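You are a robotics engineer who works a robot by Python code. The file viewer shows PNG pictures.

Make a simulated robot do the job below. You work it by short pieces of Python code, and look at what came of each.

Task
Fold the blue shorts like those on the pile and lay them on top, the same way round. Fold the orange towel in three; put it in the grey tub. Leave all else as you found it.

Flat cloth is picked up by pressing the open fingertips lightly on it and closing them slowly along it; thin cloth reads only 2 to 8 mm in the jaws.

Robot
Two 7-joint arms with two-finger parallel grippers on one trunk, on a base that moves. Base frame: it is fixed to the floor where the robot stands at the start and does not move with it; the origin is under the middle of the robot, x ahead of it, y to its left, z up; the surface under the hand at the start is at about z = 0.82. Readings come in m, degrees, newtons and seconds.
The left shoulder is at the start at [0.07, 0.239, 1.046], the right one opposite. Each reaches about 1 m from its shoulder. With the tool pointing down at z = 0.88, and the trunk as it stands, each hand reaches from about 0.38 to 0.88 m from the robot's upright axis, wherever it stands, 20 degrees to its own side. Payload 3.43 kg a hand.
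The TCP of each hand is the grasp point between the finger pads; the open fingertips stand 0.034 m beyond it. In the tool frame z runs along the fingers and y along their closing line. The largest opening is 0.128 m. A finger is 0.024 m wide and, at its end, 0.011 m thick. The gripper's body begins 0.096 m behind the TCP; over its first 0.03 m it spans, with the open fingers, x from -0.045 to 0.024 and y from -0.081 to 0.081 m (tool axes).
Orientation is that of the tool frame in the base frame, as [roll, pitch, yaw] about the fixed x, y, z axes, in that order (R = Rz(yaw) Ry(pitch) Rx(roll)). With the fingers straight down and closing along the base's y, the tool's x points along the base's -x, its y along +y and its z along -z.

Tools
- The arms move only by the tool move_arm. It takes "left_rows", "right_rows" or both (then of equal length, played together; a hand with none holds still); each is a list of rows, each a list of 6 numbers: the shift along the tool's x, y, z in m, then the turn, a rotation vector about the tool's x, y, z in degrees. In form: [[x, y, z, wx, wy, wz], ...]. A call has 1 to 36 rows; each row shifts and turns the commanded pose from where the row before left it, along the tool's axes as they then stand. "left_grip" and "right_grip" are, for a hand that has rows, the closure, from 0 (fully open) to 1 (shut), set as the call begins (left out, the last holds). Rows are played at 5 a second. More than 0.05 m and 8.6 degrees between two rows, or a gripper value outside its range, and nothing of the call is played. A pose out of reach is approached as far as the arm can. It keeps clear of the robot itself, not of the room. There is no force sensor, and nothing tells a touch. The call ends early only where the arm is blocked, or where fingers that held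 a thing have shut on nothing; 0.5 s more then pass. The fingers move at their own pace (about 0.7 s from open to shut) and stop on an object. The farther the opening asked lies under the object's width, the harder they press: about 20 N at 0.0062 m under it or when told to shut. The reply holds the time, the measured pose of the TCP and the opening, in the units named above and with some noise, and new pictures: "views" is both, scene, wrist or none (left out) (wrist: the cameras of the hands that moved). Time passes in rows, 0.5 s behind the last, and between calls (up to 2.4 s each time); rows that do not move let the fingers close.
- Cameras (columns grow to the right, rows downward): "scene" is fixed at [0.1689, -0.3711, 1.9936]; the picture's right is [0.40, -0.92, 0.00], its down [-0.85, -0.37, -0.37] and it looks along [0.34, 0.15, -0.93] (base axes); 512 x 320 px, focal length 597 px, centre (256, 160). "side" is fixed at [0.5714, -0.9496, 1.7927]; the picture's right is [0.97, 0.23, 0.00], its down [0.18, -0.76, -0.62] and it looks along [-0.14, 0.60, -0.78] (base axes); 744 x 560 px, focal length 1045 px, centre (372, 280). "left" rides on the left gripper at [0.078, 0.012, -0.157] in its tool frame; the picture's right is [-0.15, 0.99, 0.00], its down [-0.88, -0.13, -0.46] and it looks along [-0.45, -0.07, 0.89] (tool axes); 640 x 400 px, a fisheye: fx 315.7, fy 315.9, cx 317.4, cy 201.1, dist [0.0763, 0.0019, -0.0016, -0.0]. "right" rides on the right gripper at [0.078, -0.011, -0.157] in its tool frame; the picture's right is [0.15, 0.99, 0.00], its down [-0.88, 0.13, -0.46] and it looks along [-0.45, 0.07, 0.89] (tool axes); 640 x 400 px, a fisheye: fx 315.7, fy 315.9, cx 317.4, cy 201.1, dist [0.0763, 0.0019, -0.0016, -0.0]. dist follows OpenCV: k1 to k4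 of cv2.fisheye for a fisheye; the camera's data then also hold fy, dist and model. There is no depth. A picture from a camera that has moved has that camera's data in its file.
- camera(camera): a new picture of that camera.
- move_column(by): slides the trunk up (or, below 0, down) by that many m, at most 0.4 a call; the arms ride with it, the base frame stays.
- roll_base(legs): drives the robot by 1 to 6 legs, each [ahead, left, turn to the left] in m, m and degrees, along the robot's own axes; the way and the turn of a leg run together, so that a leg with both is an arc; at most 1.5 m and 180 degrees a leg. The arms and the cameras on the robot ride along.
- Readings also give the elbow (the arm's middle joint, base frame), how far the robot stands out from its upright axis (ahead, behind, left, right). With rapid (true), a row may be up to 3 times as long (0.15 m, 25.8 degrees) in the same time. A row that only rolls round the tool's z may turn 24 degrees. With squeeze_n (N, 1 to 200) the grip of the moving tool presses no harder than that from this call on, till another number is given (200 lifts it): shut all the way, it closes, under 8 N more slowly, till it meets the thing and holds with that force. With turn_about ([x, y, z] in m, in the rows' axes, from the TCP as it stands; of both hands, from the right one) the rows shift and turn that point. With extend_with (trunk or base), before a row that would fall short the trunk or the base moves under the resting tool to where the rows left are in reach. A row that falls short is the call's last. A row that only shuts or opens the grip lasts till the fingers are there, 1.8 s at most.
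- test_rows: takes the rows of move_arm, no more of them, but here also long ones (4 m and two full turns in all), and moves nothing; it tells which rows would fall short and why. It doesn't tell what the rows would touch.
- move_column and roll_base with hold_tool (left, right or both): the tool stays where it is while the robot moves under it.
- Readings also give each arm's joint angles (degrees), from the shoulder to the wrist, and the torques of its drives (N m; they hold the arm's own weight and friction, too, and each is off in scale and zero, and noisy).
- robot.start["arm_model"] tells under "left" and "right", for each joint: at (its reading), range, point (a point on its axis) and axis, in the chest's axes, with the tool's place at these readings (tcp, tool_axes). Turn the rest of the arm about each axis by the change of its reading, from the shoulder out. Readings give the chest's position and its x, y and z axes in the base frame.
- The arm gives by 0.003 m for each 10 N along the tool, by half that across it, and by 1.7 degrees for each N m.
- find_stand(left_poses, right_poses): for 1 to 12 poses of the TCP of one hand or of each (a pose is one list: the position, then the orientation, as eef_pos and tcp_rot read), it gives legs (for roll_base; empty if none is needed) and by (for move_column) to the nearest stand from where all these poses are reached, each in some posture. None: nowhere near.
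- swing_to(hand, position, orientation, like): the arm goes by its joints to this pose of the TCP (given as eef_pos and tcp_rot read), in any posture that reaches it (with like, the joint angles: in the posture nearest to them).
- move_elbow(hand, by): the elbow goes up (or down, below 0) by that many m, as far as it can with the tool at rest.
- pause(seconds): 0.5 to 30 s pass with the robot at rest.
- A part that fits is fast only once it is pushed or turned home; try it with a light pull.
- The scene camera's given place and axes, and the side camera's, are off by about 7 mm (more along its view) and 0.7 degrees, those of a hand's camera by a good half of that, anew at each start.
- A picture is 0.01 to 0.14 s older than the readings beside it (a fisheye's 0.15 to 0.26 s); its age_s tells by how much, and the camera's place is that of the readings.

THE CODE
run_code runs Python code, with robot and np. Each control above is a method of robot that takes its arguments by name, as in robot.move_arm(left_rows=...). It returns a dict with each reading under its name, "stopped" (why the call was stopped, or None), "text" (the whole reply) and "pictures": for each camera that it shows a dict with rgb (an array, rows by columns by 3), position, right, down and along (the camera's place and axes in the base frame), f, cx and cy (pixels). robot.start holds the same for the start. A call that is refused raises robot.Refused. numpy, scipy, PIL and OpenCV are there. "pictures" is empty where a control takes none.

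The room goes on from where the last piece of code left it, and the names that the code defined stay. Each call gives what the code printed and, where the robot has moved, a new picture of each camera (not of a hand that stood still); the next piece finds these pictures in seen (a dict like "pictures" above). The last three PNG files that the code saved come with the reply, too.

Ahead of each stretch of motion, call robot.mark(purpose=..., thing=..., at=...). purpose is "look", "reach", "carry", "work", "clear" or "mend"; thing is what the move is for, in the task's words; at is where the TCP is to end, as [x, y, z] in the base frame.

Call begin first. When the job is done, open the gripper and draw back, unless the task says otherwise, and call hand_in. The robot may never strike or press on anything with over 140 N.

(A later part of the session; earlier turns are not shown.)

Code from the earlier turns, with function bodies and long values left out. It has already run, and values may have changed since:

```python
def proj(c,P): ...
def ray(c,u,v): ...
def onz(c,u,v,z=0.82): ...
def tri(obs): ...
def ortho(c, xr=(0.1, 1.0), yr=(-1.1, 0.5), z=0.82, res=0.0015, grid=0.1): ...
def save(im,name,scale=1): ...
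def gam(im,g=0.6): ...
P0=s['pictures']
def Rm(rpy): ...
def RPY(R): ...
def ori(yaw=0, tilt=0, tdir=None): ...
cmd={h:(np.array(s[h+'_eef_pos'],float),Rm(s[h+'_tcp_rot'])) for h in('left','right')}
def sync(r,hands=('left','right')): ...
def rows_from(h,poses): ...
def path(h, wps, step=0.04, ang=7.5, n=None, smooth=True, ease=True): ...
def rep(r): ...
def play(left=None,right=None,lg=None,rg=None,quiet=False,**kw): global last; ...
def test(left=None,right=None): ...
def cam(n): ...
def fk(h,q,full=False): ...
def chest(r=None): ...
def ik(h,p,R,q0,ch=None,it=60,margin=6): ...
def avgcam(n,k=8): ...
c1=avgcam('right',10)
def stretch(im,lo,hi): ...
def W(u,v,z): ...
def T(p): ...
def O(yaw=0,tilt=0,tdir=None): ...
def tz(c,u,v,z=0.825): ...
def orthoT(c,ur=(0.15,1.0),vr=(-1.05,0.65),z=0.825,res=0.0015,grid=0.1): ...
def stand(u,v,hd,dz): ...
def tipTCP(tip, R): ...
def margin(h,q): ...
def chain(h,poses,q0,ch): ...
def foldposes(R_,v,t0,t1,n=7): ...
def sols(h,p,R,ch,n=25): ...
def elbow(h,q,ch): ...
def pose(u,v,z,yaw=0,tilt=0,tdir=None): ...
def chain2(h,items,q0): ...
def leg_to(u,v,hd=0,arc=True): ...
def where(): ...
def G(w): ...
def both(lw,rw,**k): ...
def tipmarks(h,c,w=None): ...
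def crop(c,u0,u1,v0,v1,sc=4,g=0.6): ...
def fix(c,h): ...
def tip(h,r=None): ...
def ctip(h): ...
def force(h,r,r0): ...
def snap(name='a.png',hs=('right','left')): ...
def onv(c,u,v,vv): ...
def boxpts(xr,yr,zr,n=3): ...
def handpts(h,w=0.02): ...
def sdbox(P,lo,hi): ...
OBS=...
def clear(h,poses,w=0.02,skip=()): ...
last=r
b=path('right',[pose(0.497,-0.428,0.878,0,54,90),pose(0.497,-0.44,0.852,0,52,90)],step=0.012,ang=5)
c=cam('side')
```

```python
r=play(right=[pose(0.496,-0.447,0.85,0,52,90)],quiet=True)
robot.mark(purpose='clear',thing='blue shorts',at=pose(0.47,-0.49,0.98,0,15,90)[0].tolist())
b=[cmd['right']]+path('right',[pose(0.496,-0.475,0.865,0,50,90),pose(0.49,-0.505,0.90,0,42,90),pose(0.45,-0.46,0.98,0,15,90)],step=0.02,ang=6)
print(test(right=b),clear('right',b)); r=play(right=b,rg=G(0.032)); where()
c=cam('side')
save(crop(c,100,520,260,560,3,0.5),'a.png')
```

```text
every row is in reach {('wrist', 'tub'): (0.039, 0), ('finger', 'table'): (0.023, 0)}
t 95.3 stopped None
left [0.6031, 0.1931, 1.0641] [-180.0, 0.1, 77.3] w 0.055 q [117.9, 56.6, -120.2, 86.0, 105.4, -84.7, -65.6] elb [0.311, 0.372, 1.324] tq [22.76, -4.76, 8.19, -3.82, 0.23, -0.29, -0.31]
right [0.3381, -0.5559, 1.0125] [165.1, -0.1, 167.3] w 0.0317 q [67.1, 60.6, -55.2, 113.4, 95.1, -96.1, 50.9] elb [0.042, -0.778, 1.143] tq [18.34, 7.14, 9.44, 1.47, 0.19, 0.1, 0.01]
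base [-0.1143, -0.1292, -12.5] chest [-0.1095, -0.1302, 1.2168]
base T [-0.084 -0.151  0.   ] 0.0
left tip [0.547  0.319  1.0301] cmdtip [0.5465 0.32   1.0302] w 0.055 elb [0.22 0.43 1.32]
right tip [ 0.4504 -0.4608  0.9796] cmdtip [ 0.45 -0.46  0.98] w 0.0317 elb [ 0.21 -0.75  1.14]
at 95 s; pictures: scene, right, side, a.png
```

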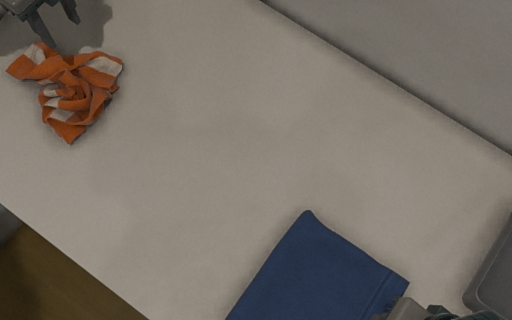

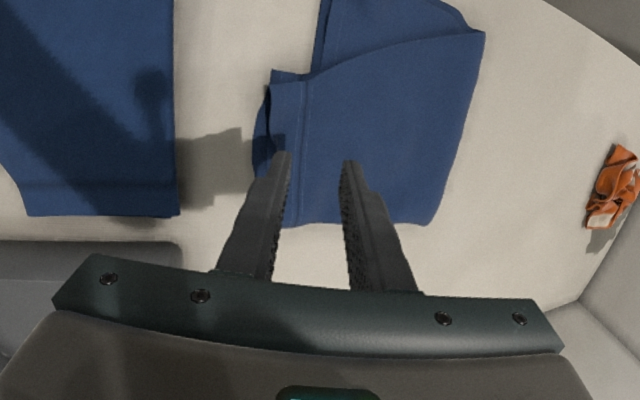

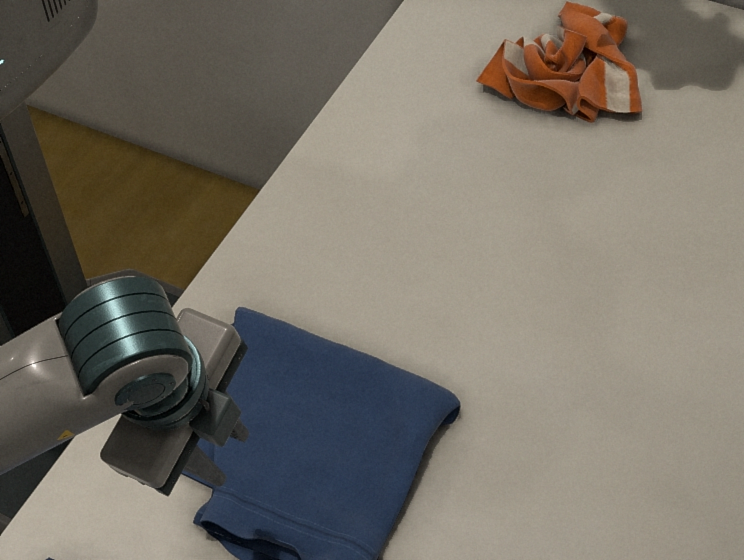

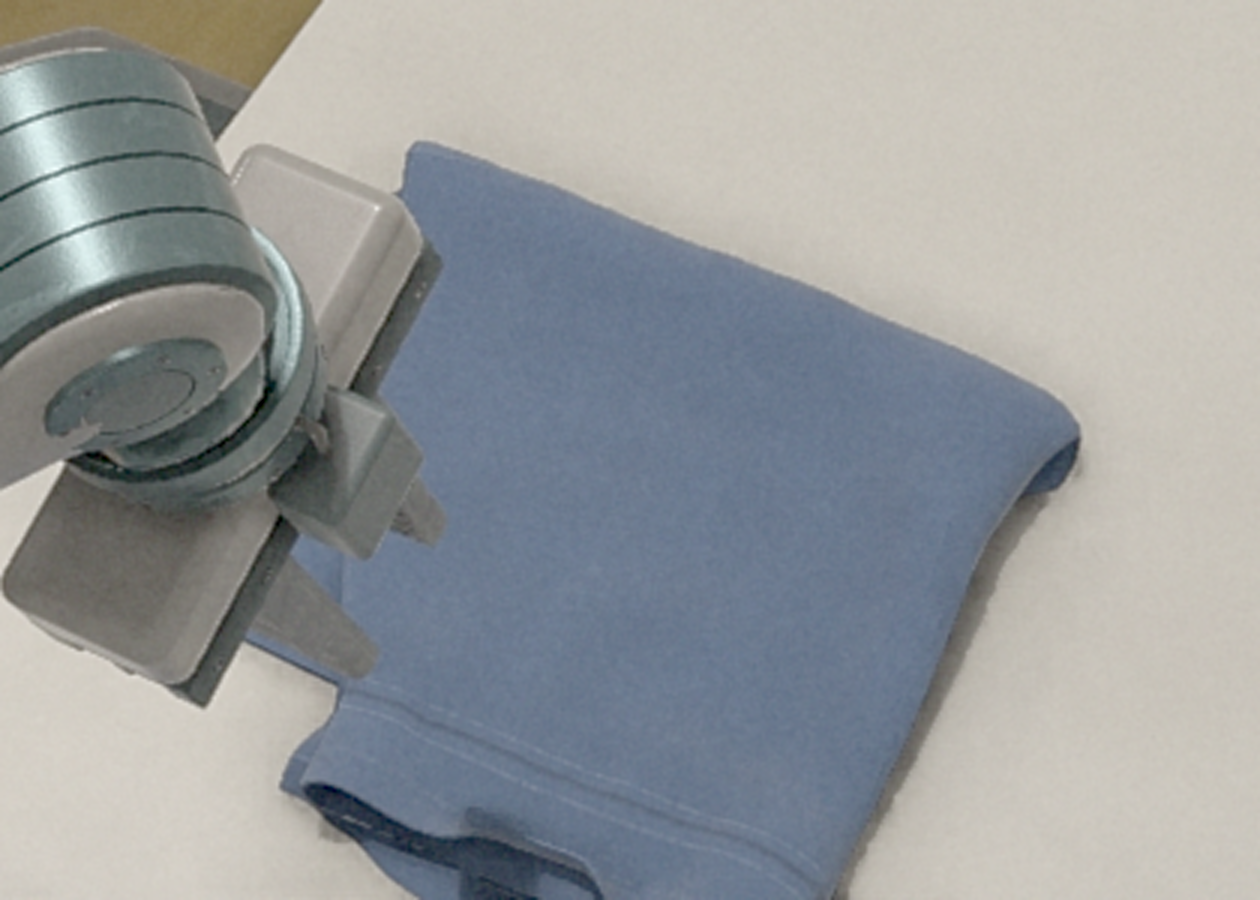

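```python
c6=fix(avgcam('right',5),'right'); cs=avgcam('side',3)
save(gam(orthoT(c6,(0.2,0.7),(-0.9,-0.1),0.84,0.0007,0.05),0.5),'a.png')
save(gam(orthoT(fix(c1,'right'),(0.2,0.7),(-1.05,-0.4),0.843,0.0007,0.05),0.5),'b.png')
save(crop(c6,220,520,0,250,3.5,0.5),'c.png')
print('pile corner',T(tri([(fix(P0['right'],'right'),131,188),(fix(c1,'right'),398.5,251.5),(c6,172,217)])[0]))
print([tz(cs,*p,0.835) for p in[(238,307),(340,339),(420,374),(460,402)]])
```

```text
pile corner [ 0.56230453 -0.568747    0.84296811]
[array([ 0.3131, -0.2226,  0.835 ]), array([ 0.4386, -0.2118,  0.835 ]), array([ 0.5383, -0.2155,  0.835 ]), array([ 0.5914, -0.2295,  0.835 ])]
at 95 s; pictures: a.png, b.png, c.png
```

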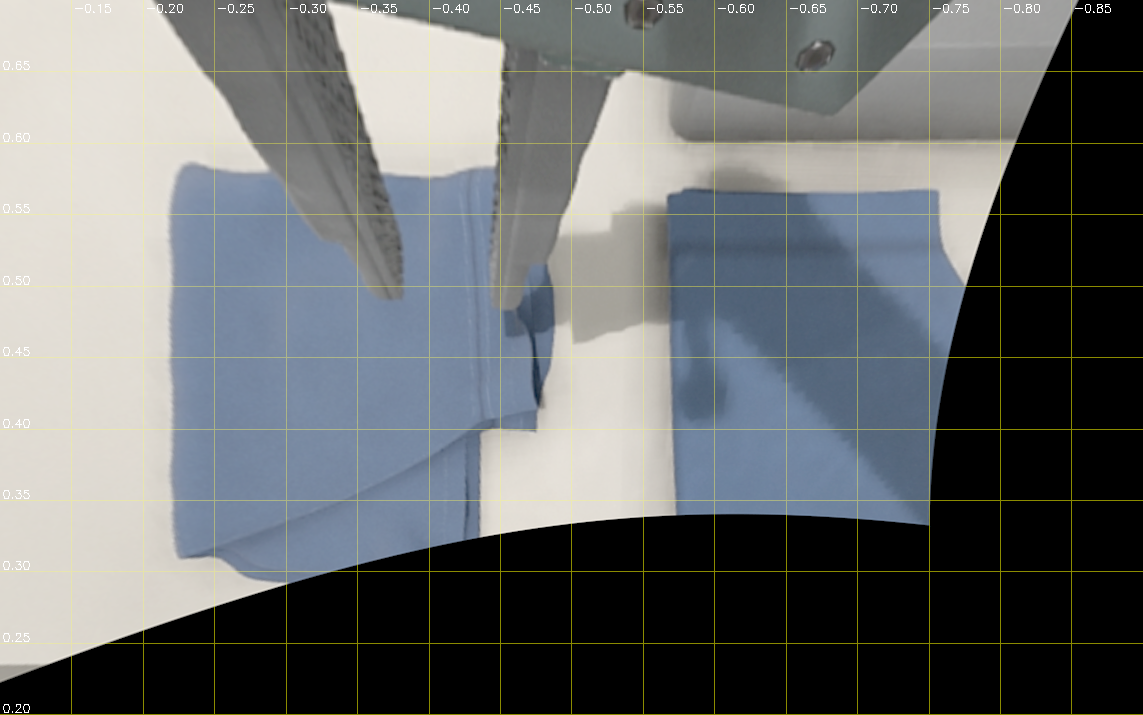

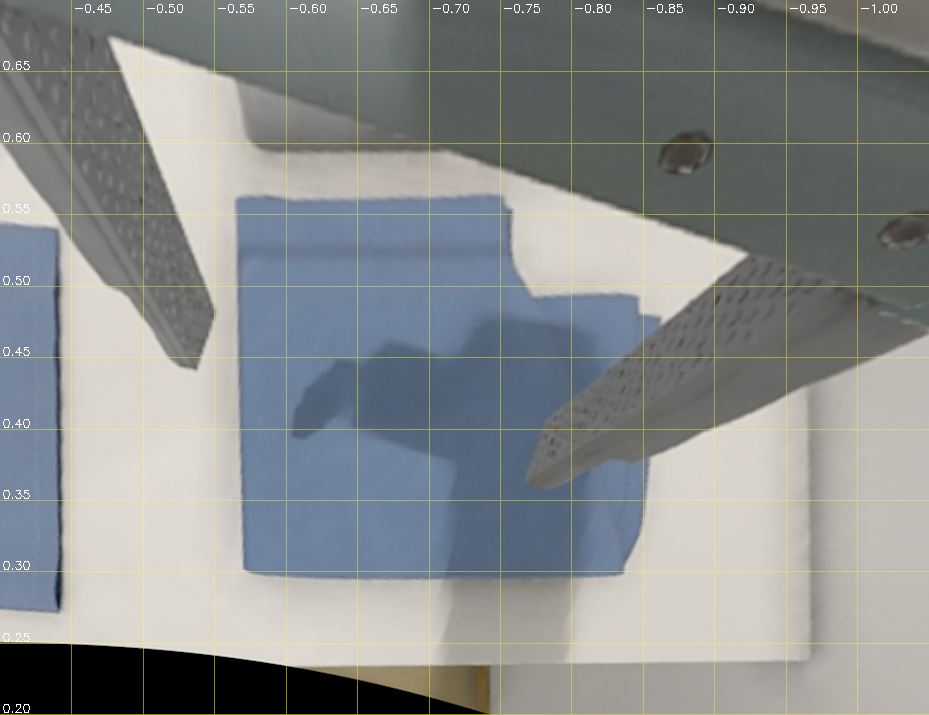

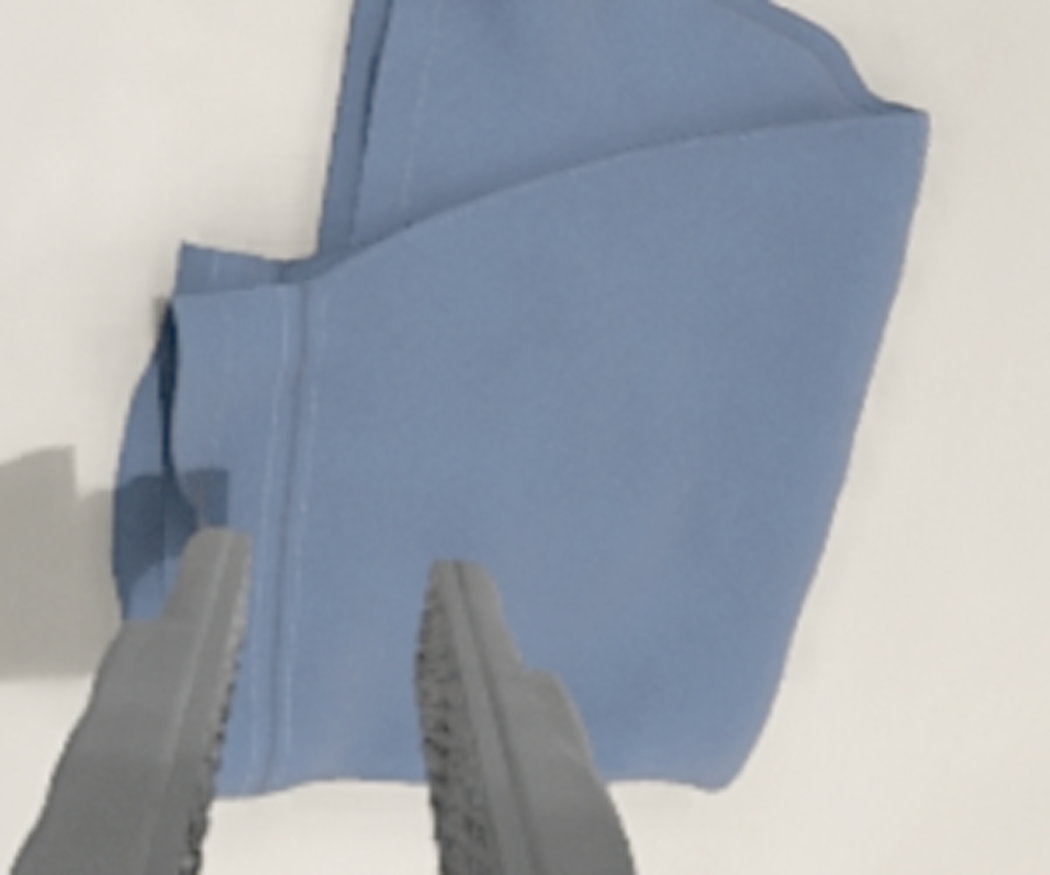

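```python
OBS['wallR']=([-1,-2,0],[2,-0.975,3])
def armpts(h,q,ch):
    P,Q,pts,axs=fk(h,q,True); f=lambda x:T(ch[0]+ch[1]@x)
    return f(pts[1]),f(pts[3]),f(pts[5]),f(P)
def segd(a0,a1,b0,b1):
    t=np.linspace(0,1,8)[:,None]; A=a0+(a1-a0)*t;B=b0+(b1-b0)*t
    return np.linalg.norm(A[:,None]-B[None],axis=2).min()
def evalpair(items,qL,qR,verbose=False):
    out=dict(err=0,m=99,wall=9,dd=9,body=9,ez=9)
    for pl,pr,ch in items:
        qL,e1,a1=ik('left',*pl,qL,ch,it=40); qR,e2,a2=ik('right',*pr,qR,ch,it=40)
        L=armpts('left',qL,ch);R=armpts('right',qR,ch); c=T(ch[0])
        dd=min(segd(L[i],L[i+1],R[j],R[j+1]) for i in(0,1) for j in(0,1))
        body=min(segd(A[1],A[2],c+[0,0,0.1],c-[0,0,0.6]) for A in(L,R))
        out['err']=max(out['err'],e1+e2+0.003*(a1+a2)); out['m']=min(out['m'],margin('left',qL),margin('right',qR))
        out['wall']=min(out['wall'],R[1][1]+0.975,0.612-L[1][1]); out['dd']=min(out['dd'],dd); out['body']=min(out['body'],body); out['ez']=min(out['ez'],L[1][2],R[1][2])
        if verbose: print('  L',qL.round(),L[1].round(2),'R',qR.round(),R[1].round(2),round(e1+e2,3),round(dd,2),round(body,2))
    return {k:round(float(v),3) for k,v in out.items()},qL,qR
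def pairpose(u,v,z,yaw,tilt,half=0.095):
    # bundle line centre (u,v); yaw 0 = as picked, 90 = as laid; tilt toward the flaps' side
    a=np.radians(yaw); d=np.array([np.cos(a),np.sin(a)])*half
    return pose(u+d[0],v+d[1],z,yaw-180,tilt,yaw-90),pose(u-d[0],v-d[1],z,yaw,tilt,yaw-90)
def lerpstand(a,b,k): return stand(*(np.array(a)*(1-k)+np.array(b)*k))
cur=(-0.084,-0.151,0,0.17)
res=[]
for ub in(-0.22,-0.15,-0.08):
  for vb in(-0.25,-0.33,-0.41):
    for hd in(0,-15,-30):
      for dz in(0.17,0.3):
        st=(ub,vb,hd,dz); S=stand(*st)
        it=[(*pairpose(0.445,-0.26,0.83,0,8),stand(*cur)),(*pairpose(0.445,-0.26,1.1,0,8),stand(*cur))]
        for k in(0.25,0.5,0.75,1): it.append((*pairpose(0.445+0.085*k,-0.26-0.44*k,1.1,90*k,8+17*k),lerpstand(cur,st,k)))
        it+=[(*pairpose(0.44,-0.70,0.98,90,38),S),(*pairpose(0.335,-0.70,0.865,90,50),S)]
        o,_,_=evalpair(it,[89,7,-109,80,95,-63,-108],[80,22,-85,121,76,-91,101]); res.append((st,o))
for st,o in sorted([x for x in res if x[1]['err']<0.006],key=lambda x:-x[1]['wall'])[:20]: print(st,o)
```

```text
(-0.22, -0.25, -30, 0.3) {'err': 0.0, 'm': 15.423, 'wall': 0.105, 'dd': 0.171, 'body': 0.44, 'ez': 1.146}
(-0.15, -0.25, -30, 0.3) {'err': 0.0, 'm': 11.169, 'wall': 0.089, 'dd': 0.171, 'body': 0.437, 'ez': 1.146}
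(-0.08, -0.25, -30, 0.3) {'err': 0.0, 'm': 6.265, 'wall': 0.074, 'dd': 0.171, 'body': 0.4, 'ez': 1.146}
(-0.15, -0.25, -15, 0.3) {'err': 0.0, 'm': 3.243, 'wall': 0.065, 'dd': 0.171, 'body': 0.343, 'ez': 1.065}
(-0.15, -0.25, -30, 0.17) {'err': 0.0, 'm': 10.013, 'wall': 0.065, 'dd': 0.171, 'body': 0.44, 'ez': 1.142}
(-0.08, -0.25, -30, 0.17) {'err': 0.0, 'm': 4.665, 'wall': 0.063, 'dd': 0.171, 'body': 0.408, 'ez': 1.146}
(-0.08, -0.25, -15, 0.3) {'err': 0.003, 'm': 1.0, 'wall': 0.055, 'dd': 0.171, 'body': 0.29, 'ez': 1.032}
(-0.15, -0.25, -15, 0.17) {'err': 0.0, 'm': 2.074, 'wall': 0.05, 'dd': 0.171, 'body': 0.41, 'ez': 1.075}
(-0.22, -0.33, -30, 0.3) {'err': 0.0, 'm': 19.263, 'wall': 0.036, 'dd': 0.171, 'body': 0.44, 'ez': 1.146}
(-0.15, -0.33, -30, 0.3) {'err': 0.0, 'm': 14.246, 'wall': 0.018, 'dd': 0.171, 'body': 0.391, 'ez': 1.146}
(-0.22, -0.33, -15, 0.3) {'err': 0.0, 'm': 12.196, 'wall': 0.007, 'dd': 0.171, 'body': 0.428, 'ez': 1.146}
(-0.22, -0.33, -30, 0.17) {'err': 0.0, 'm': 19.263, 'wall': 0.007, 'dd': 0.171, 'body': 0.44, 'ez': 1.135}
(-0.08, -0.33, -30, 0.3) {'err': 0.0, 'm': 8.842, 'wall': 0.005, 'dd': 0.171, 'body': 0.345, 'ez': 1.146}
(-0.15, -0.33, -15, 0.3) {'err': 0.0, 'm': 9.074, 'wall': -0.008, 'dd': 0.171, 'body': 0.382, 'ez': 1.146}
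(-0.15, -0.33, -30, 0.17) {'err': 0.0, 'm': 13.928, 'wall': -0.008, 'dd': 0.171, 'body': 0.392, 'ez': 1.133}
(-0.22, -0.33, -15, 0.17) {'err': 0.0, 'm': 11.1, 'wall': -0.016, 'dd': 0.171, 'body': 0.439, 'ez': 1.146}
(-0.08, -0.33, -30, 0.17) {'err': 0.0, 'm': 7.145, 'wall': -0.016, 'dd': 0.171, 'body': 0.346, 'ez': 1.138}
(-0.08, -0.33, -15, 0.3) {'err': 0.0, 'm': 4.227, 'wall': -0.017, 'dd': 0.171, 'body': 0.338, 'ez': 1.146}
(-0.08, -0.33, 0, 0.3) {'err': 0.0, 'm': 1.964, 'wall': -0.018, 'dd': 0.171, 'body': 0.223, 'ez': 0.988}
(-0.22, -0.41, -30, 0.3) {'err': 0.0, 'm': 15.782, 'wall': -0.025, 'dd': 0.171, 'body': 0.399, 'ez': 1.146}
at 95 s; pictures: none, as the robot has not moved
```

```python
res=[]
for ub in(-0.2,-0.14,-0.084):
  for vb in(-0.08,-0.151,-0.2):
    for hd in(-30,-40,-50):
      for dz in(0.17,0.28):
        st=(ub,vb,hd,dz); S=stand(*st)
        it=[(*pairpose(0.445,-0.26,0.83,0,8),stand(*cur)),(*pairpose(0.445,-0.26,1.1,0,8),stand(*cur))]
        for k in(0.25,0.5,0.75,1): it.append((*pairpose(0.445+0.075*k,-0.26-0.44*k,1.1,90*k,8+22*k),lerpstand(cur,st,k)))
        it+=[(*pairpose(0.44,-0.70,0.98,90,40),S),(*pairpose(0.335,-0.70,0.865,90,50),S),(*pairpose(0.28,-0.70,0.89,90,50),S)]
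        o,_,_=evalpair(it,[89,7,-109,80,95,-63,-108],[80,22,-85,121,76,-91,101]); res.append((st,o))
for st,o in sorted([x for x in res if x[1]['err']<0.006],key=lambda x:-x[1]['wall'])[:20]: print(st,o)
```

```text
(-0.084, -0.151, -50, 0.28) {'err': 0.0, 'm': 9.225, 'wall': 0.209, 'dd': 0.171, 'body': 0.44, 'ez': 1.146}
(-0.084, -0.151, -50, 0.17) {'err': 0.0, 'm': 9.012, 'wall': 0.199, 'dd': 0.171, 'body': 0.44, 'ez': 1.124}
(-0.14, -0.151, -40, 0.28) {'err': 0.0, 'm': 7.298, 'wall': 0.187, 'dd': 0.171, 'body': 0.44, 'ez': 1.146}
(-0.084, -0.151, -40, 0.28) {'err': 0.0, 'm': 3.239, 'wall': 0.185, 'dd': 0.171, 'body': 0.429, 'ez': 1.146}
(-0.084, -0.151, -40, 0.17) {'err': 0.0, 'm': 2.643, 'wall': 0.176, 'dd': 0.171, 'body': 0.44, 'ez': 1.145}
(-0.14, -0.151, -40, 0.17) {'err': 0.0, 'm': 6.775, 'wall': 0.174, 'dd': 0.171, 'body': 0.44, 'ez': 1.139}
(-0.2, -0.151, -30, 0.28) {'err': 0.0, 'm': 3.993, 'wall': 0.172, 'dd': 0.171, 'body': 0.411, 'ez': 1.124}
(-0.084, -0.2, -50, 0.28) {'err': 0.0, 'm': 10.898, 'wall': 0.163, 'dd': 0.171, 'body': 0.434, 'ez': 1.146}
(-0.084, -0.2, -50, 0.17) {'err': 0.0, 'm': 10.598, 'wall': 0.149, 'dd': 0.171, 'body': 0.433, 'ez': 1.125}
(-0.14, -0.2, -40, 0.28) {'err': 0.0, 'm': 9.386, 'wall': 0.14, 'dd': 0.171, 'body': 0.44, 'ez': 1.146}
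(-0.084, -0.2, -40, 0.28) {'err': 0.0, 'm': 4.865, 'wall': 0.14, 'dd': 0.171, 'body': 0.42, 'ez': 1.146}
(-0.084, -0.2, -40, 0.17) {'err': 0.0, 'm': 4.303, 'wall': 0.128, 'dd': 0.171, 'body': 0.424, 'ez': 1.141}
(-0.2, -0.2, -30, 0.28) {'err': 0.0, 'm': 8.155, 'wall': 0.126, 'dd': 0.171, 'body': 0.44, 'ez': 1.146}
(-0.14, -0.2, -40, 0.17) {'err': 0.0, 'm': 8.935, 'wall': 0.126, 'dd': 0.171, 'body': 0.44, 'ez': 1.137}
(-0.14, -0.2, -30, 0.28) {'err': 0.0, 'm': 4.109, 'wall': 0.122, 'dd': 0.171, 'body': 0.416, 'ez': 1.146}
(-0.14, -0.2, -30, 0.17) {'err': 0.0, 'm': 2.98, 'wall': 0.111, 'dd': 0.171, 'body': 0.432, 'ez': 1.146}
(-0.2, -0.2, -30, 0.17) {'err': 0.0, 'm': 7.271, 'wall': 0.11, 'dd': 0.171, 'body': 0.44, 'ez': 1.146}
at 95 s; pictures: none, as the robot has not moved
```

```python
uL,uR=0.540,0.350
robot.mark(purpose='reach',thing='blue shorts (both ends of the cross fold)',at=pose(uR,-0.24,0.87,0,7,-90)[0].tolist())
a,b=both([pose(0.55,0.0,0.98,-150,0),pose(uL,-0.19,0.91,-180,5,-90),pose(uL,-0.238,0.868,-180,7,-90)],[pose(0.37,-0.36,0.95,0,3,90),pose(uR,-0.26,0.90,0,5,-90),pose(uR,-0.238,0.868,0,7,-90)],step=0.04,ang=7.5)
t=test(a,b); print(len(a),t)
print(evalpair([(x,y,chest()) for x,y in zip(a,b)],last['left_joint angles'],last['right_joint angles'])[0])
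if t.startswith('every'):
    r=play(a,b,G(0.056),G(0.056)); where(); snap()
```

```text
15 every row is in reach
{'err': 0.0, 'm': 11.941, 'wall': 0.189, 'dd': 0.178, 'body': 0.433, 'ez': 1.161}
t 99.8 stopped None
left [0.477, -0.3461, 0.9016] [173.2, 0.0, -12.5] w 0.055 q [94.0, 5.0, -108.6, 80.9, 98.9, -66.0, -106.5] elb [0.427, 0.003, 1.235] tq [28.68, 2.18, 9.04, -2.47, 0.32, -0.15, -0.49]
right [0.2918, -0.3045, 0.9018] [-173.2, -0.1, 167.3] w 0.0556 q [78.9, 25.0, -91.2, 126.4, 79.6, -98.0, 101.7] elb [0.2551, -0.611, 1.138] tq [21.69, 0.42, 8.7, 1.37, 0.05, -0.13, 0.07]
base [-0.1143, -0.1292, -12.5] chest [-0.1086, -0.1313, 1.2153]
base T [-0.084 -0.151  0.   ] 0.0
left tip [ 0.5406 -0.2387  0.8678] cmdtip [ 0.54  -0.238  0.868] w 0.055 elb [0.42 0.1  1.24]
right tip [ 0.3507 -0.2382  0.868 ] cmdtip [ 0.35  -0.238  0.868] w 0.0556 elb [ 0.38 -0.54  1.14]
at 100 s; pictures: scene, right, left, side, a.png
```

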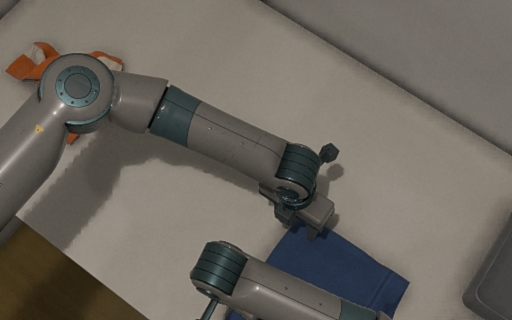

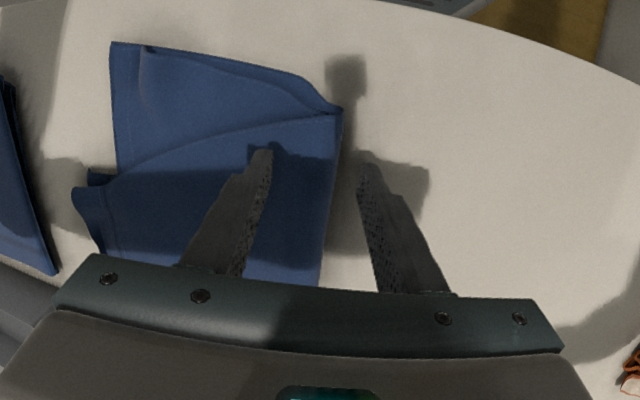

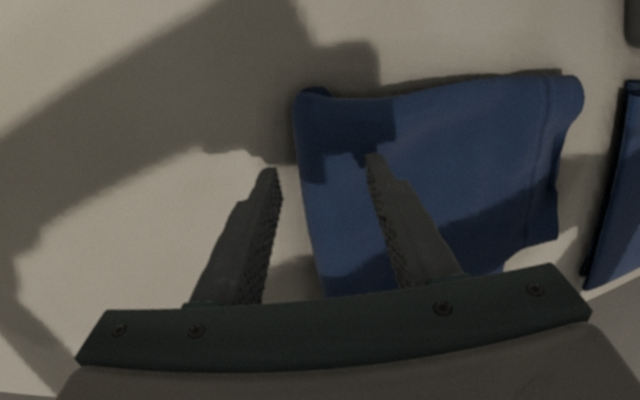

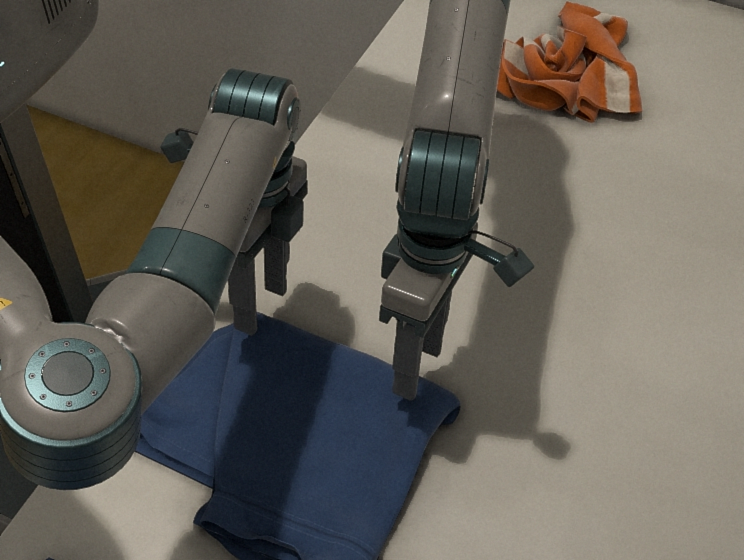

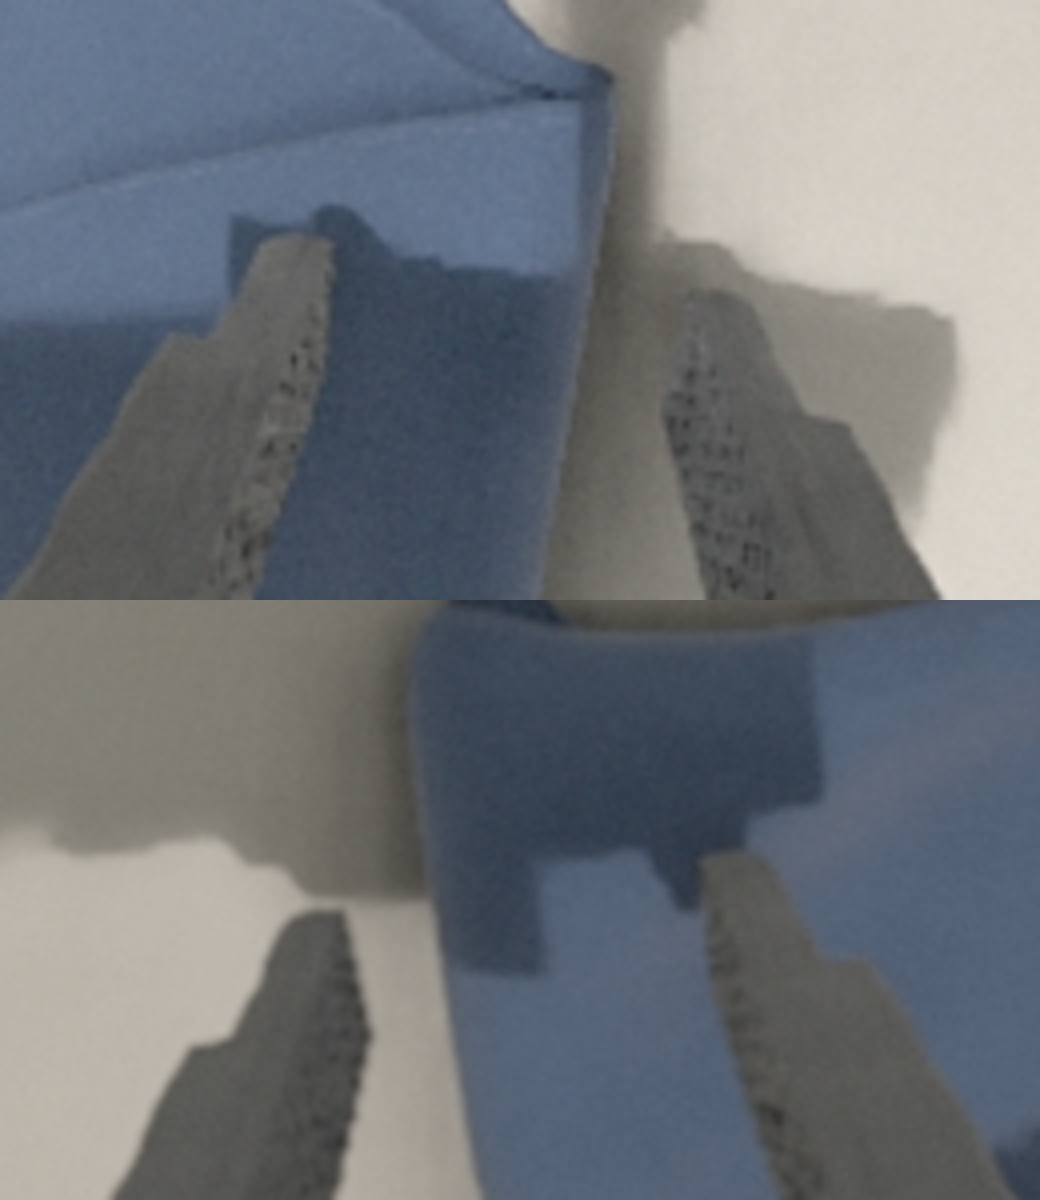

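```python
cr=fix(seen['right'],'right'); cl_=fix(seen['left'],'left')
nr=tz(cr,339,150,0.833); nl=tz(cl_,297,150,0.836); print(nr,nl)
vR=float(nr[1])-0.021; vL=float(nl[1])-0.021
robot.mark(purpose='work',thing='blue shorts: pinch the cross fold',at=pose(uR,vR-0.018,0.825,0,10,-90)[0].tolist())
a,b=both([pose(uL,vL,0.838,-180,7,-90)],[pose(uR,vR,0.838,0,7,-90)],step=0.012)
r0=play(a,b,quiet=True)
for z in(0.828,0.823):
    r=play([pose(uL,vL,z-0.001,-180,7,-90)],[pose(uR,vR,z,0,7,-90)],quiet=True)
    print(z,tip('left').round(4),force('left',r,r0),tip('right').round(4),force('right',r,r0))
snap()
```

```text
[ 0.3428 -0.2245  0.833 ] [ 0.5558 -0.2251  0.836 ]
0.828 [ 0.5407 -0.2467  0.8272] [ 1.1 -0.8 -0.3] [ 0.3506 -0.2455  0.8284] [-0.9 -1.   0.9]
0.823 [ 0.5403 -0.2468  0.8243] [0.4 0.8 4.6] [ 0.3506 -0.245   0.8251] [-1.  -1.8  4.5]
at 102 s; pictures: scene, right, left, side, a.png
```

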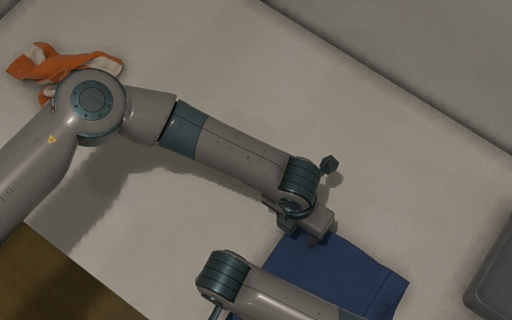

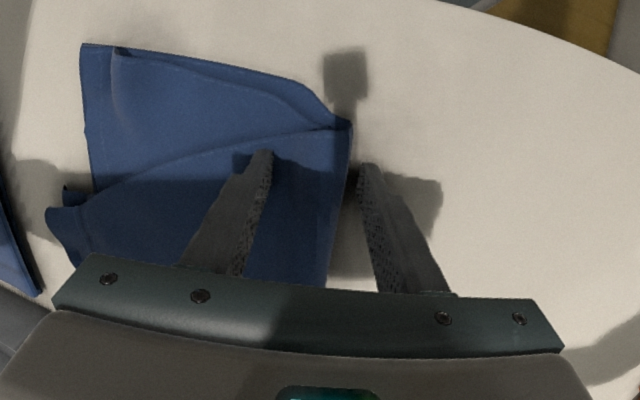

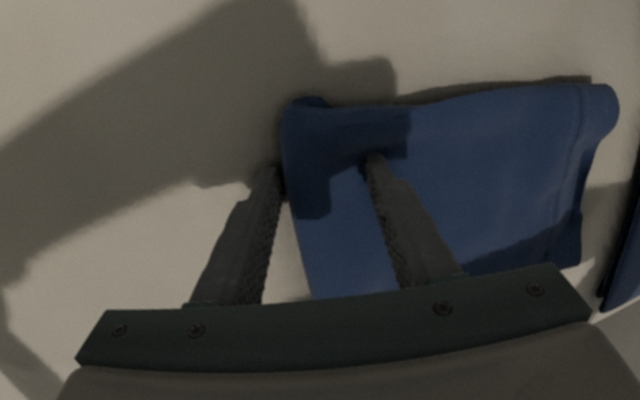

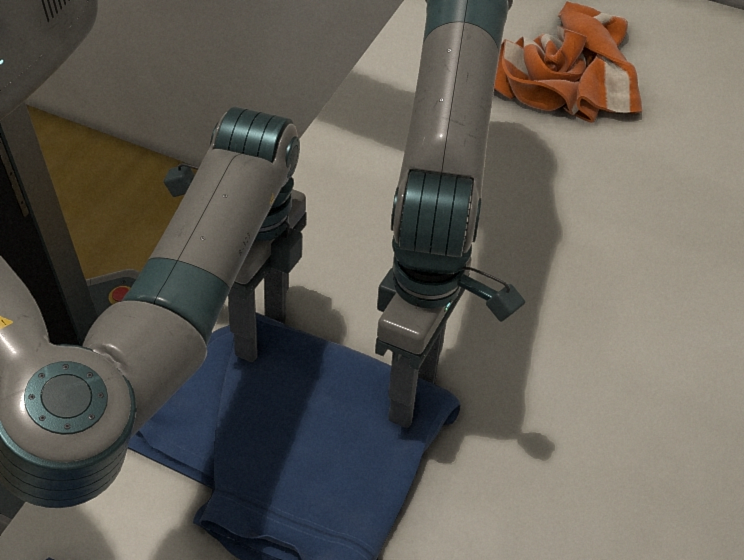

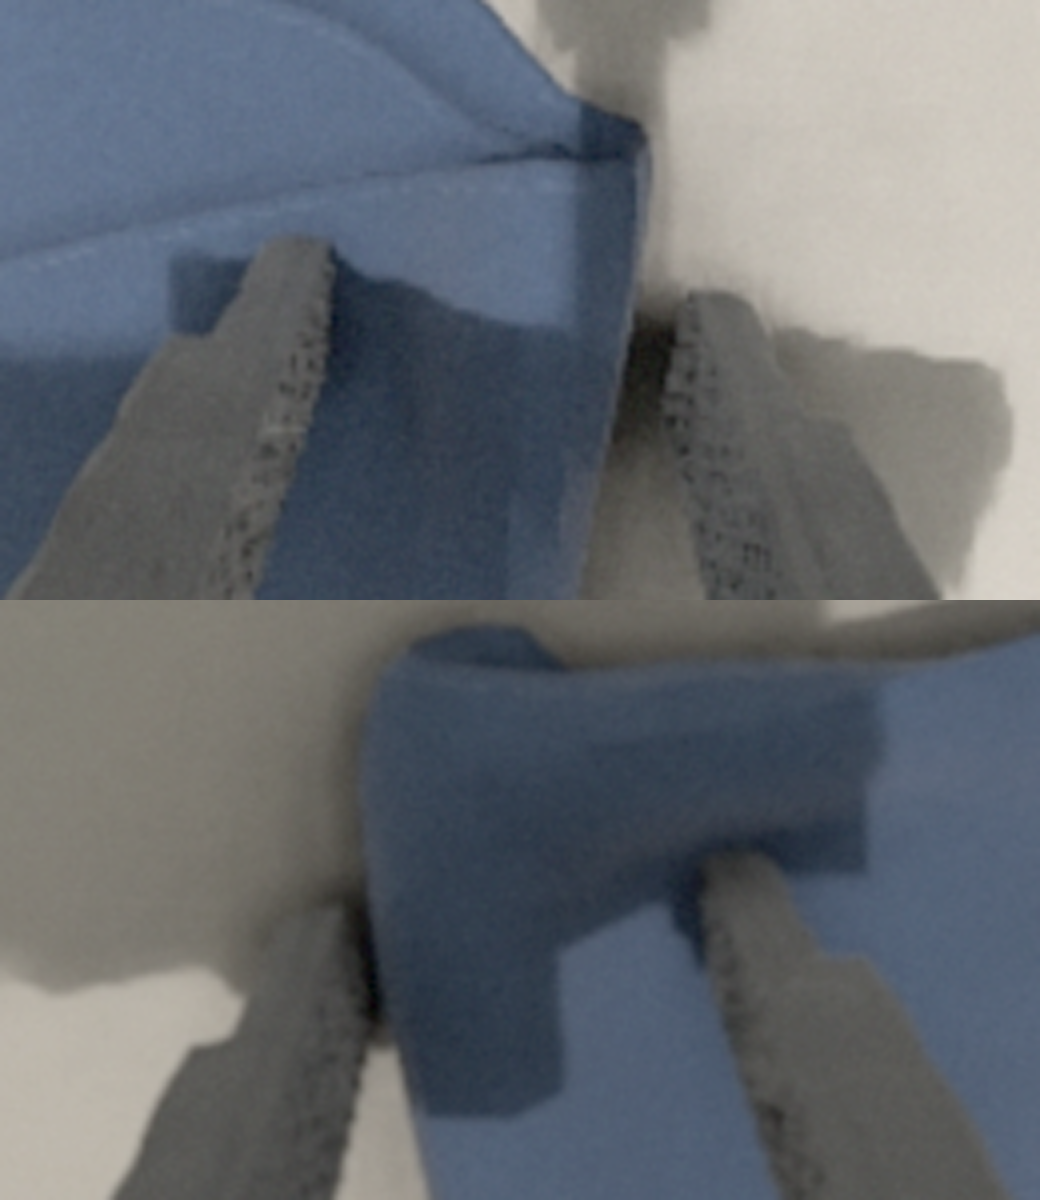

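```python
for w,tl in((0.045,6.5),(0.034,8),(0.024,10),(0.0,11)):
    we=max(w,0.015); d=(0.056-we)/2*0.9
    z=0.82+(we/2+0.011)*np.sin(np.radians(tl))-0.0018
    r=play([pose(uL,vL-d,z-0.001,-180,tl,-90)],[pose(uR,vR-d,z,0,tl,-90)],G(w),G(w),quiet=True)
    print(w,r['left_grip_width'],r['right_grip_width'],tip('left').round(4),force('left',r,r0),tip('right').round(4),force('right',r,r0))
    if w==0.024: snap('b.png')
snap()
```

```text
0.045 0.0449 0.0445 [ 0.5406 -0.2509  0.8242] [-0.7  2.8  6.5] [ 0.3508 -0.2483  0.8249] [1.7 2.6 6.4]
t 105.2 stopped stopped in row 1 (right hand): the held thing left the tool; the commanded pose is now the measured one
left [0.4731, -0.3622, 0.8591] [171.9, 0.1, -12.4] w 0.0351 q [89.7, 2.9, -109.6, 77.3, 96.5, -63.1, -107.1] elb [0.423, -0.012, 1.204] tq [27.94, 0.89, 7.81, -1.47, 0.32, -0.01, -0.36]
right [0.2894, -0.3197, 0.8601] [-172.2, -0.1, 167.2] w 0.0342 q [75.2, 26.7, -94.4, 125.1, 74.0, -96.4, 99.4] elb [0.242, -0.621, 1.113] tq [20.73, 2.34, 8.31, 1.57, -0.02, -0.16, -0.06]
base [-0.1143, -0.1292, -12.5] chest [-0.1092, -0.131, 1.2168]
time_s: 105.2
left_eef_pos: [0.4731, -0.3622, 0.8591]
left_tcp_rot: [171.9, 0.1, -12.4]
left_grip_width: 0.0351
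left_joint angles: [89.7, 2.9, -109.6, 77.3, 96.5, -63.1, -107.1]
left_joint torques: [27.94, 0.89, 7.81, -1.47, 0.32, -0.01, -0.36]
left_elbow: [0.423, -0.012, 1.204]
right_eef_pos: [0.2894, -0.3197, 0.8601]
right_tcp_rot: [-172.2, -0.1, 167.2]
right_grip_width: 0.0342
right_joint angles: [75.2, 26.7, -94.4, 125.1, 74.0, -96.4, 99.4]
right_joint torques: [20.73, 2.34, 8.31, 1.57, -0.02, -0.16, -0.06]
right_elbow: [0.242, -0.621, 1.113]
left joints allow a turn about the tool's z of: [60.0, -300.0]
right joints allow a turn about the tool's z of: [80.0, -270.0]
trunk travel left (down, up): [-0.698, 0.242]
robot x, y, heading: [-0.1143, -0.1292, -12.5]
stands out: [0.72, 0.3, 0.31, 0.47]
chest position: [-0.1092, -0.131, 1.2168]
chest axes: [[0.9763, -0.2164, -0.004], [0.2164, 0.9763, 0.0005], [0.0038, -0.0013, 1.0]]
stopped in row 1 (right hand): the held thing left the tool; the commanded pose is now the measured one
0.034 0.0351 0.0342 [ 0.5402 -0.256   0.8254] [1.1 0.9 2.3] [ 0.3517 -0.2541  0.8264] [-0.4  1.6  0.8]
0.024 0.0252 0.0233 [ 0.5403 -0.259   0.8244] [-0.5  2.1  9. ] [ 0.3507 -0.2584  0.8255] [1.2 1.6 9. ]
0.0 0.0126 0.0143 [ 0.5407 -0.264   0.8257] [1.7 1.6 9.8] [ 0.3509 -0.2616  0.8262] [ 1.8  3.  12. ]
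at 108 s; pictures: scene, right, left, side, b.png, a.png
```

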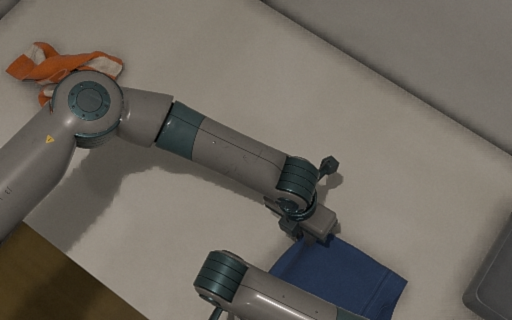

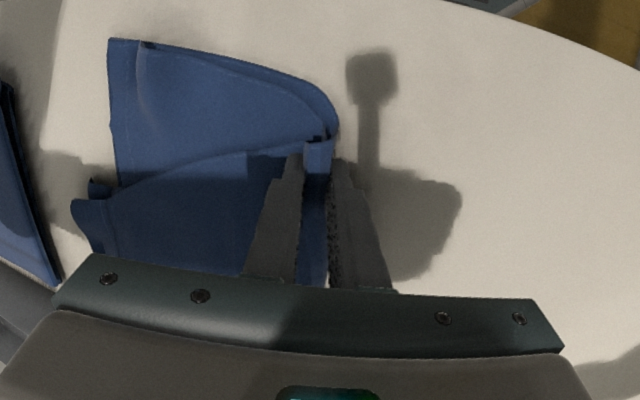

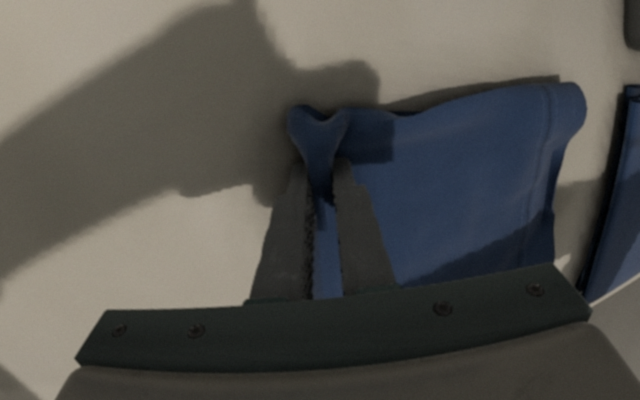

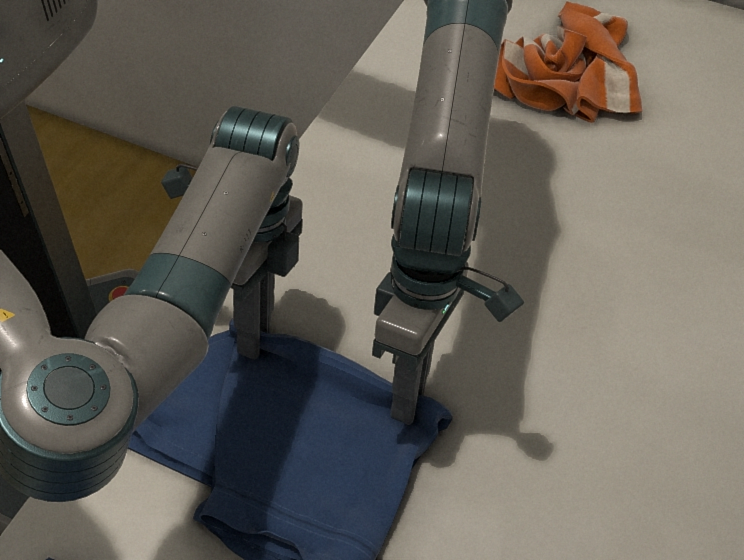

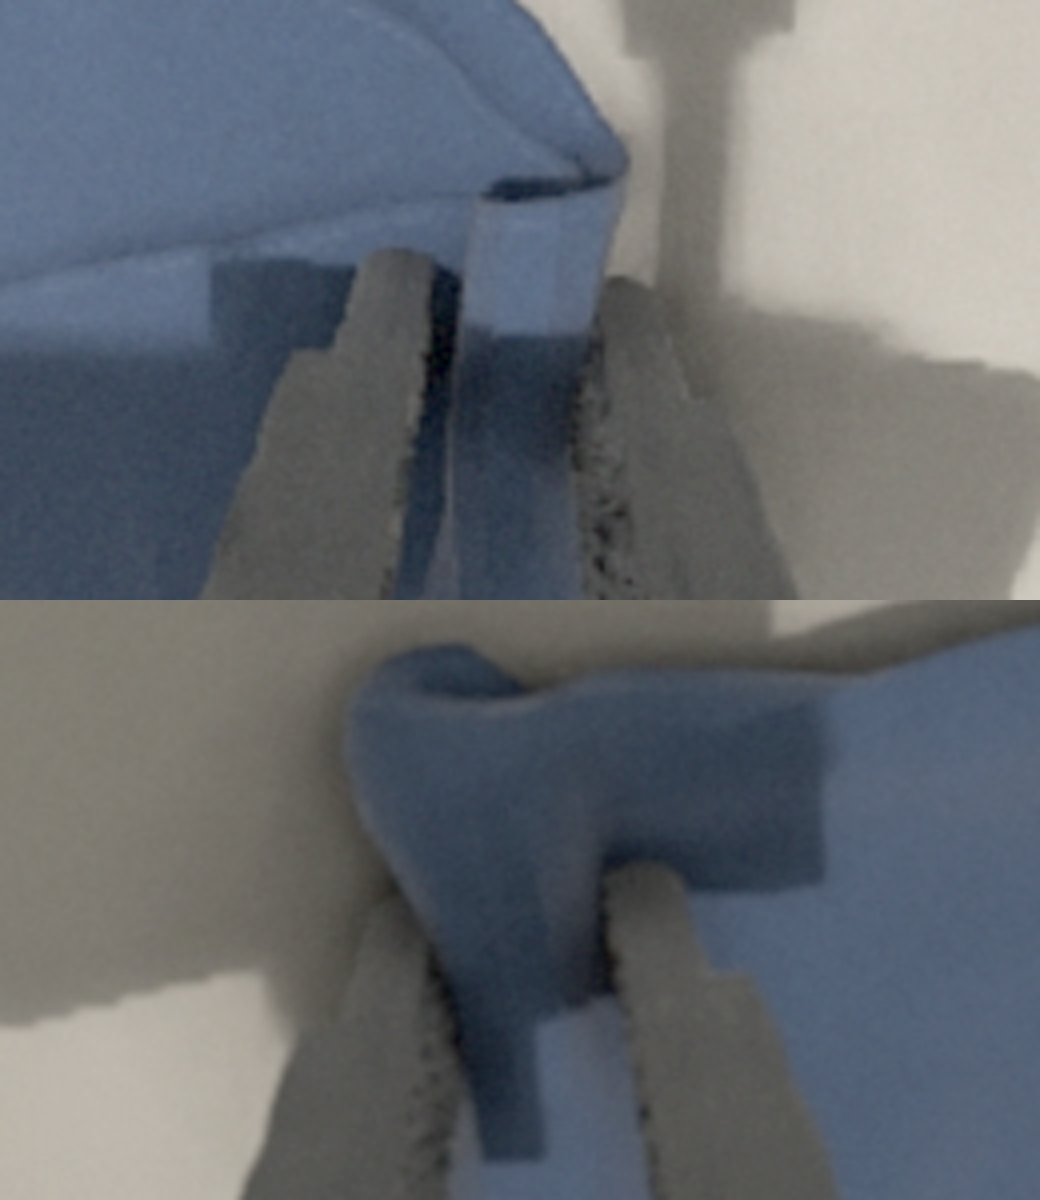

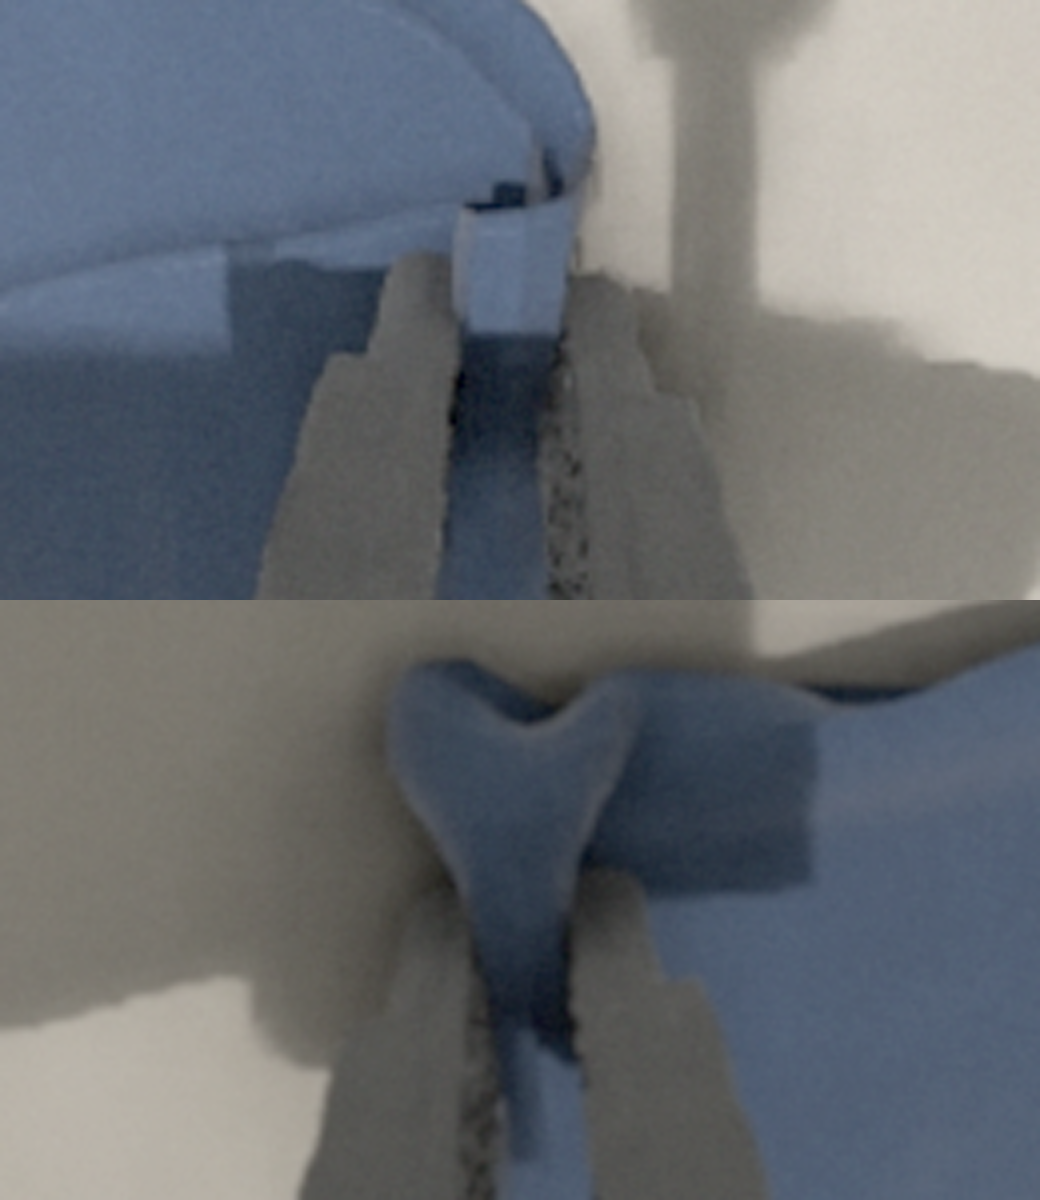

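```python
where()
robot.mark(purpose='carry',thing='folded blue shorts to the pile',at=pose(0.335,-0.79,0.865,90,50,0)[0].tolist())
vl,vr=float(ctip('left')[1]),float(ctip('right')[1])
def pp(dv,z,tl): return pose(uL,vl+dv,z,-180,tl,-90),pose(uR,vr+dv,z,0,tl,-90)
w=[pp(-0.005,0.86,11),pp(-0.04,0.93,10),pp(-0.09,1.0,8)]
a,b=both([x[0] for x in w],[x[1] for x in w],step=0.02)
t=test(a,b); print(len(a),t)
if t.startswith('every'):
    r=play(a,b); where()
```

```text
base T [-0.084 -0.151  0.   ] 0.0
left tip [ 0.5407 -0.264   0.8257] cmdtip [ 0.54   -0.2646  0.8207] w 0.0126 elb [0.42 0.09 1.2 ]
right tip [ 0.3509 -0.2616  0.8262] cmdtip [ 0.35   -0.264   0.8217] w 0.0143 elb [ 0.37 -0.55  1.12]
11 every row is in reach
t 112.0 stopped None
left [0.4507, -0.4597, 1.0319] [172.0, 0.1, -12.7] w 0.0113 q [100.9, -8.6, -99.6, 64.8, 107.0, -77.0, -108.8] elb [0.388, -0.093, 1.292] tq [30.19, 5.87, 8.9, -4.37, 0.21, -0.12, -0.35]
right [0.2656, -0.4169, 1.0324] [-171.9, 0.1, 167.6] w 0.0097 q [94.4, 41.8, -85.5, 134.1, 97.6, -101.2, 92.7] elb [0.178, -0.707, 1.246] tq [19.32, -0.61, 8.39, -0.54, 0.27, -0.02, -0.08]
base [-0.1143, -0.1292, -12.5] chest [-0.1089, -0.1325, 1.2175]
base T [-0.084 -0.151  0.   ] 0.0
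left tip [ 0.5394 -0.356   0.9982] cmdtip [ 0.54   -0.3546  1.    ] w 0.0113 elb [ 0.4  -0.01  1.29]
right tip [ 0.3496 -0.3543  0.9987] cmdtip [ 0.35  -0.354  1.   ] w 0.0097 elb [ 0.33 -0.65  1.25]
at 112 s; pictures: scene, right, left, side
```

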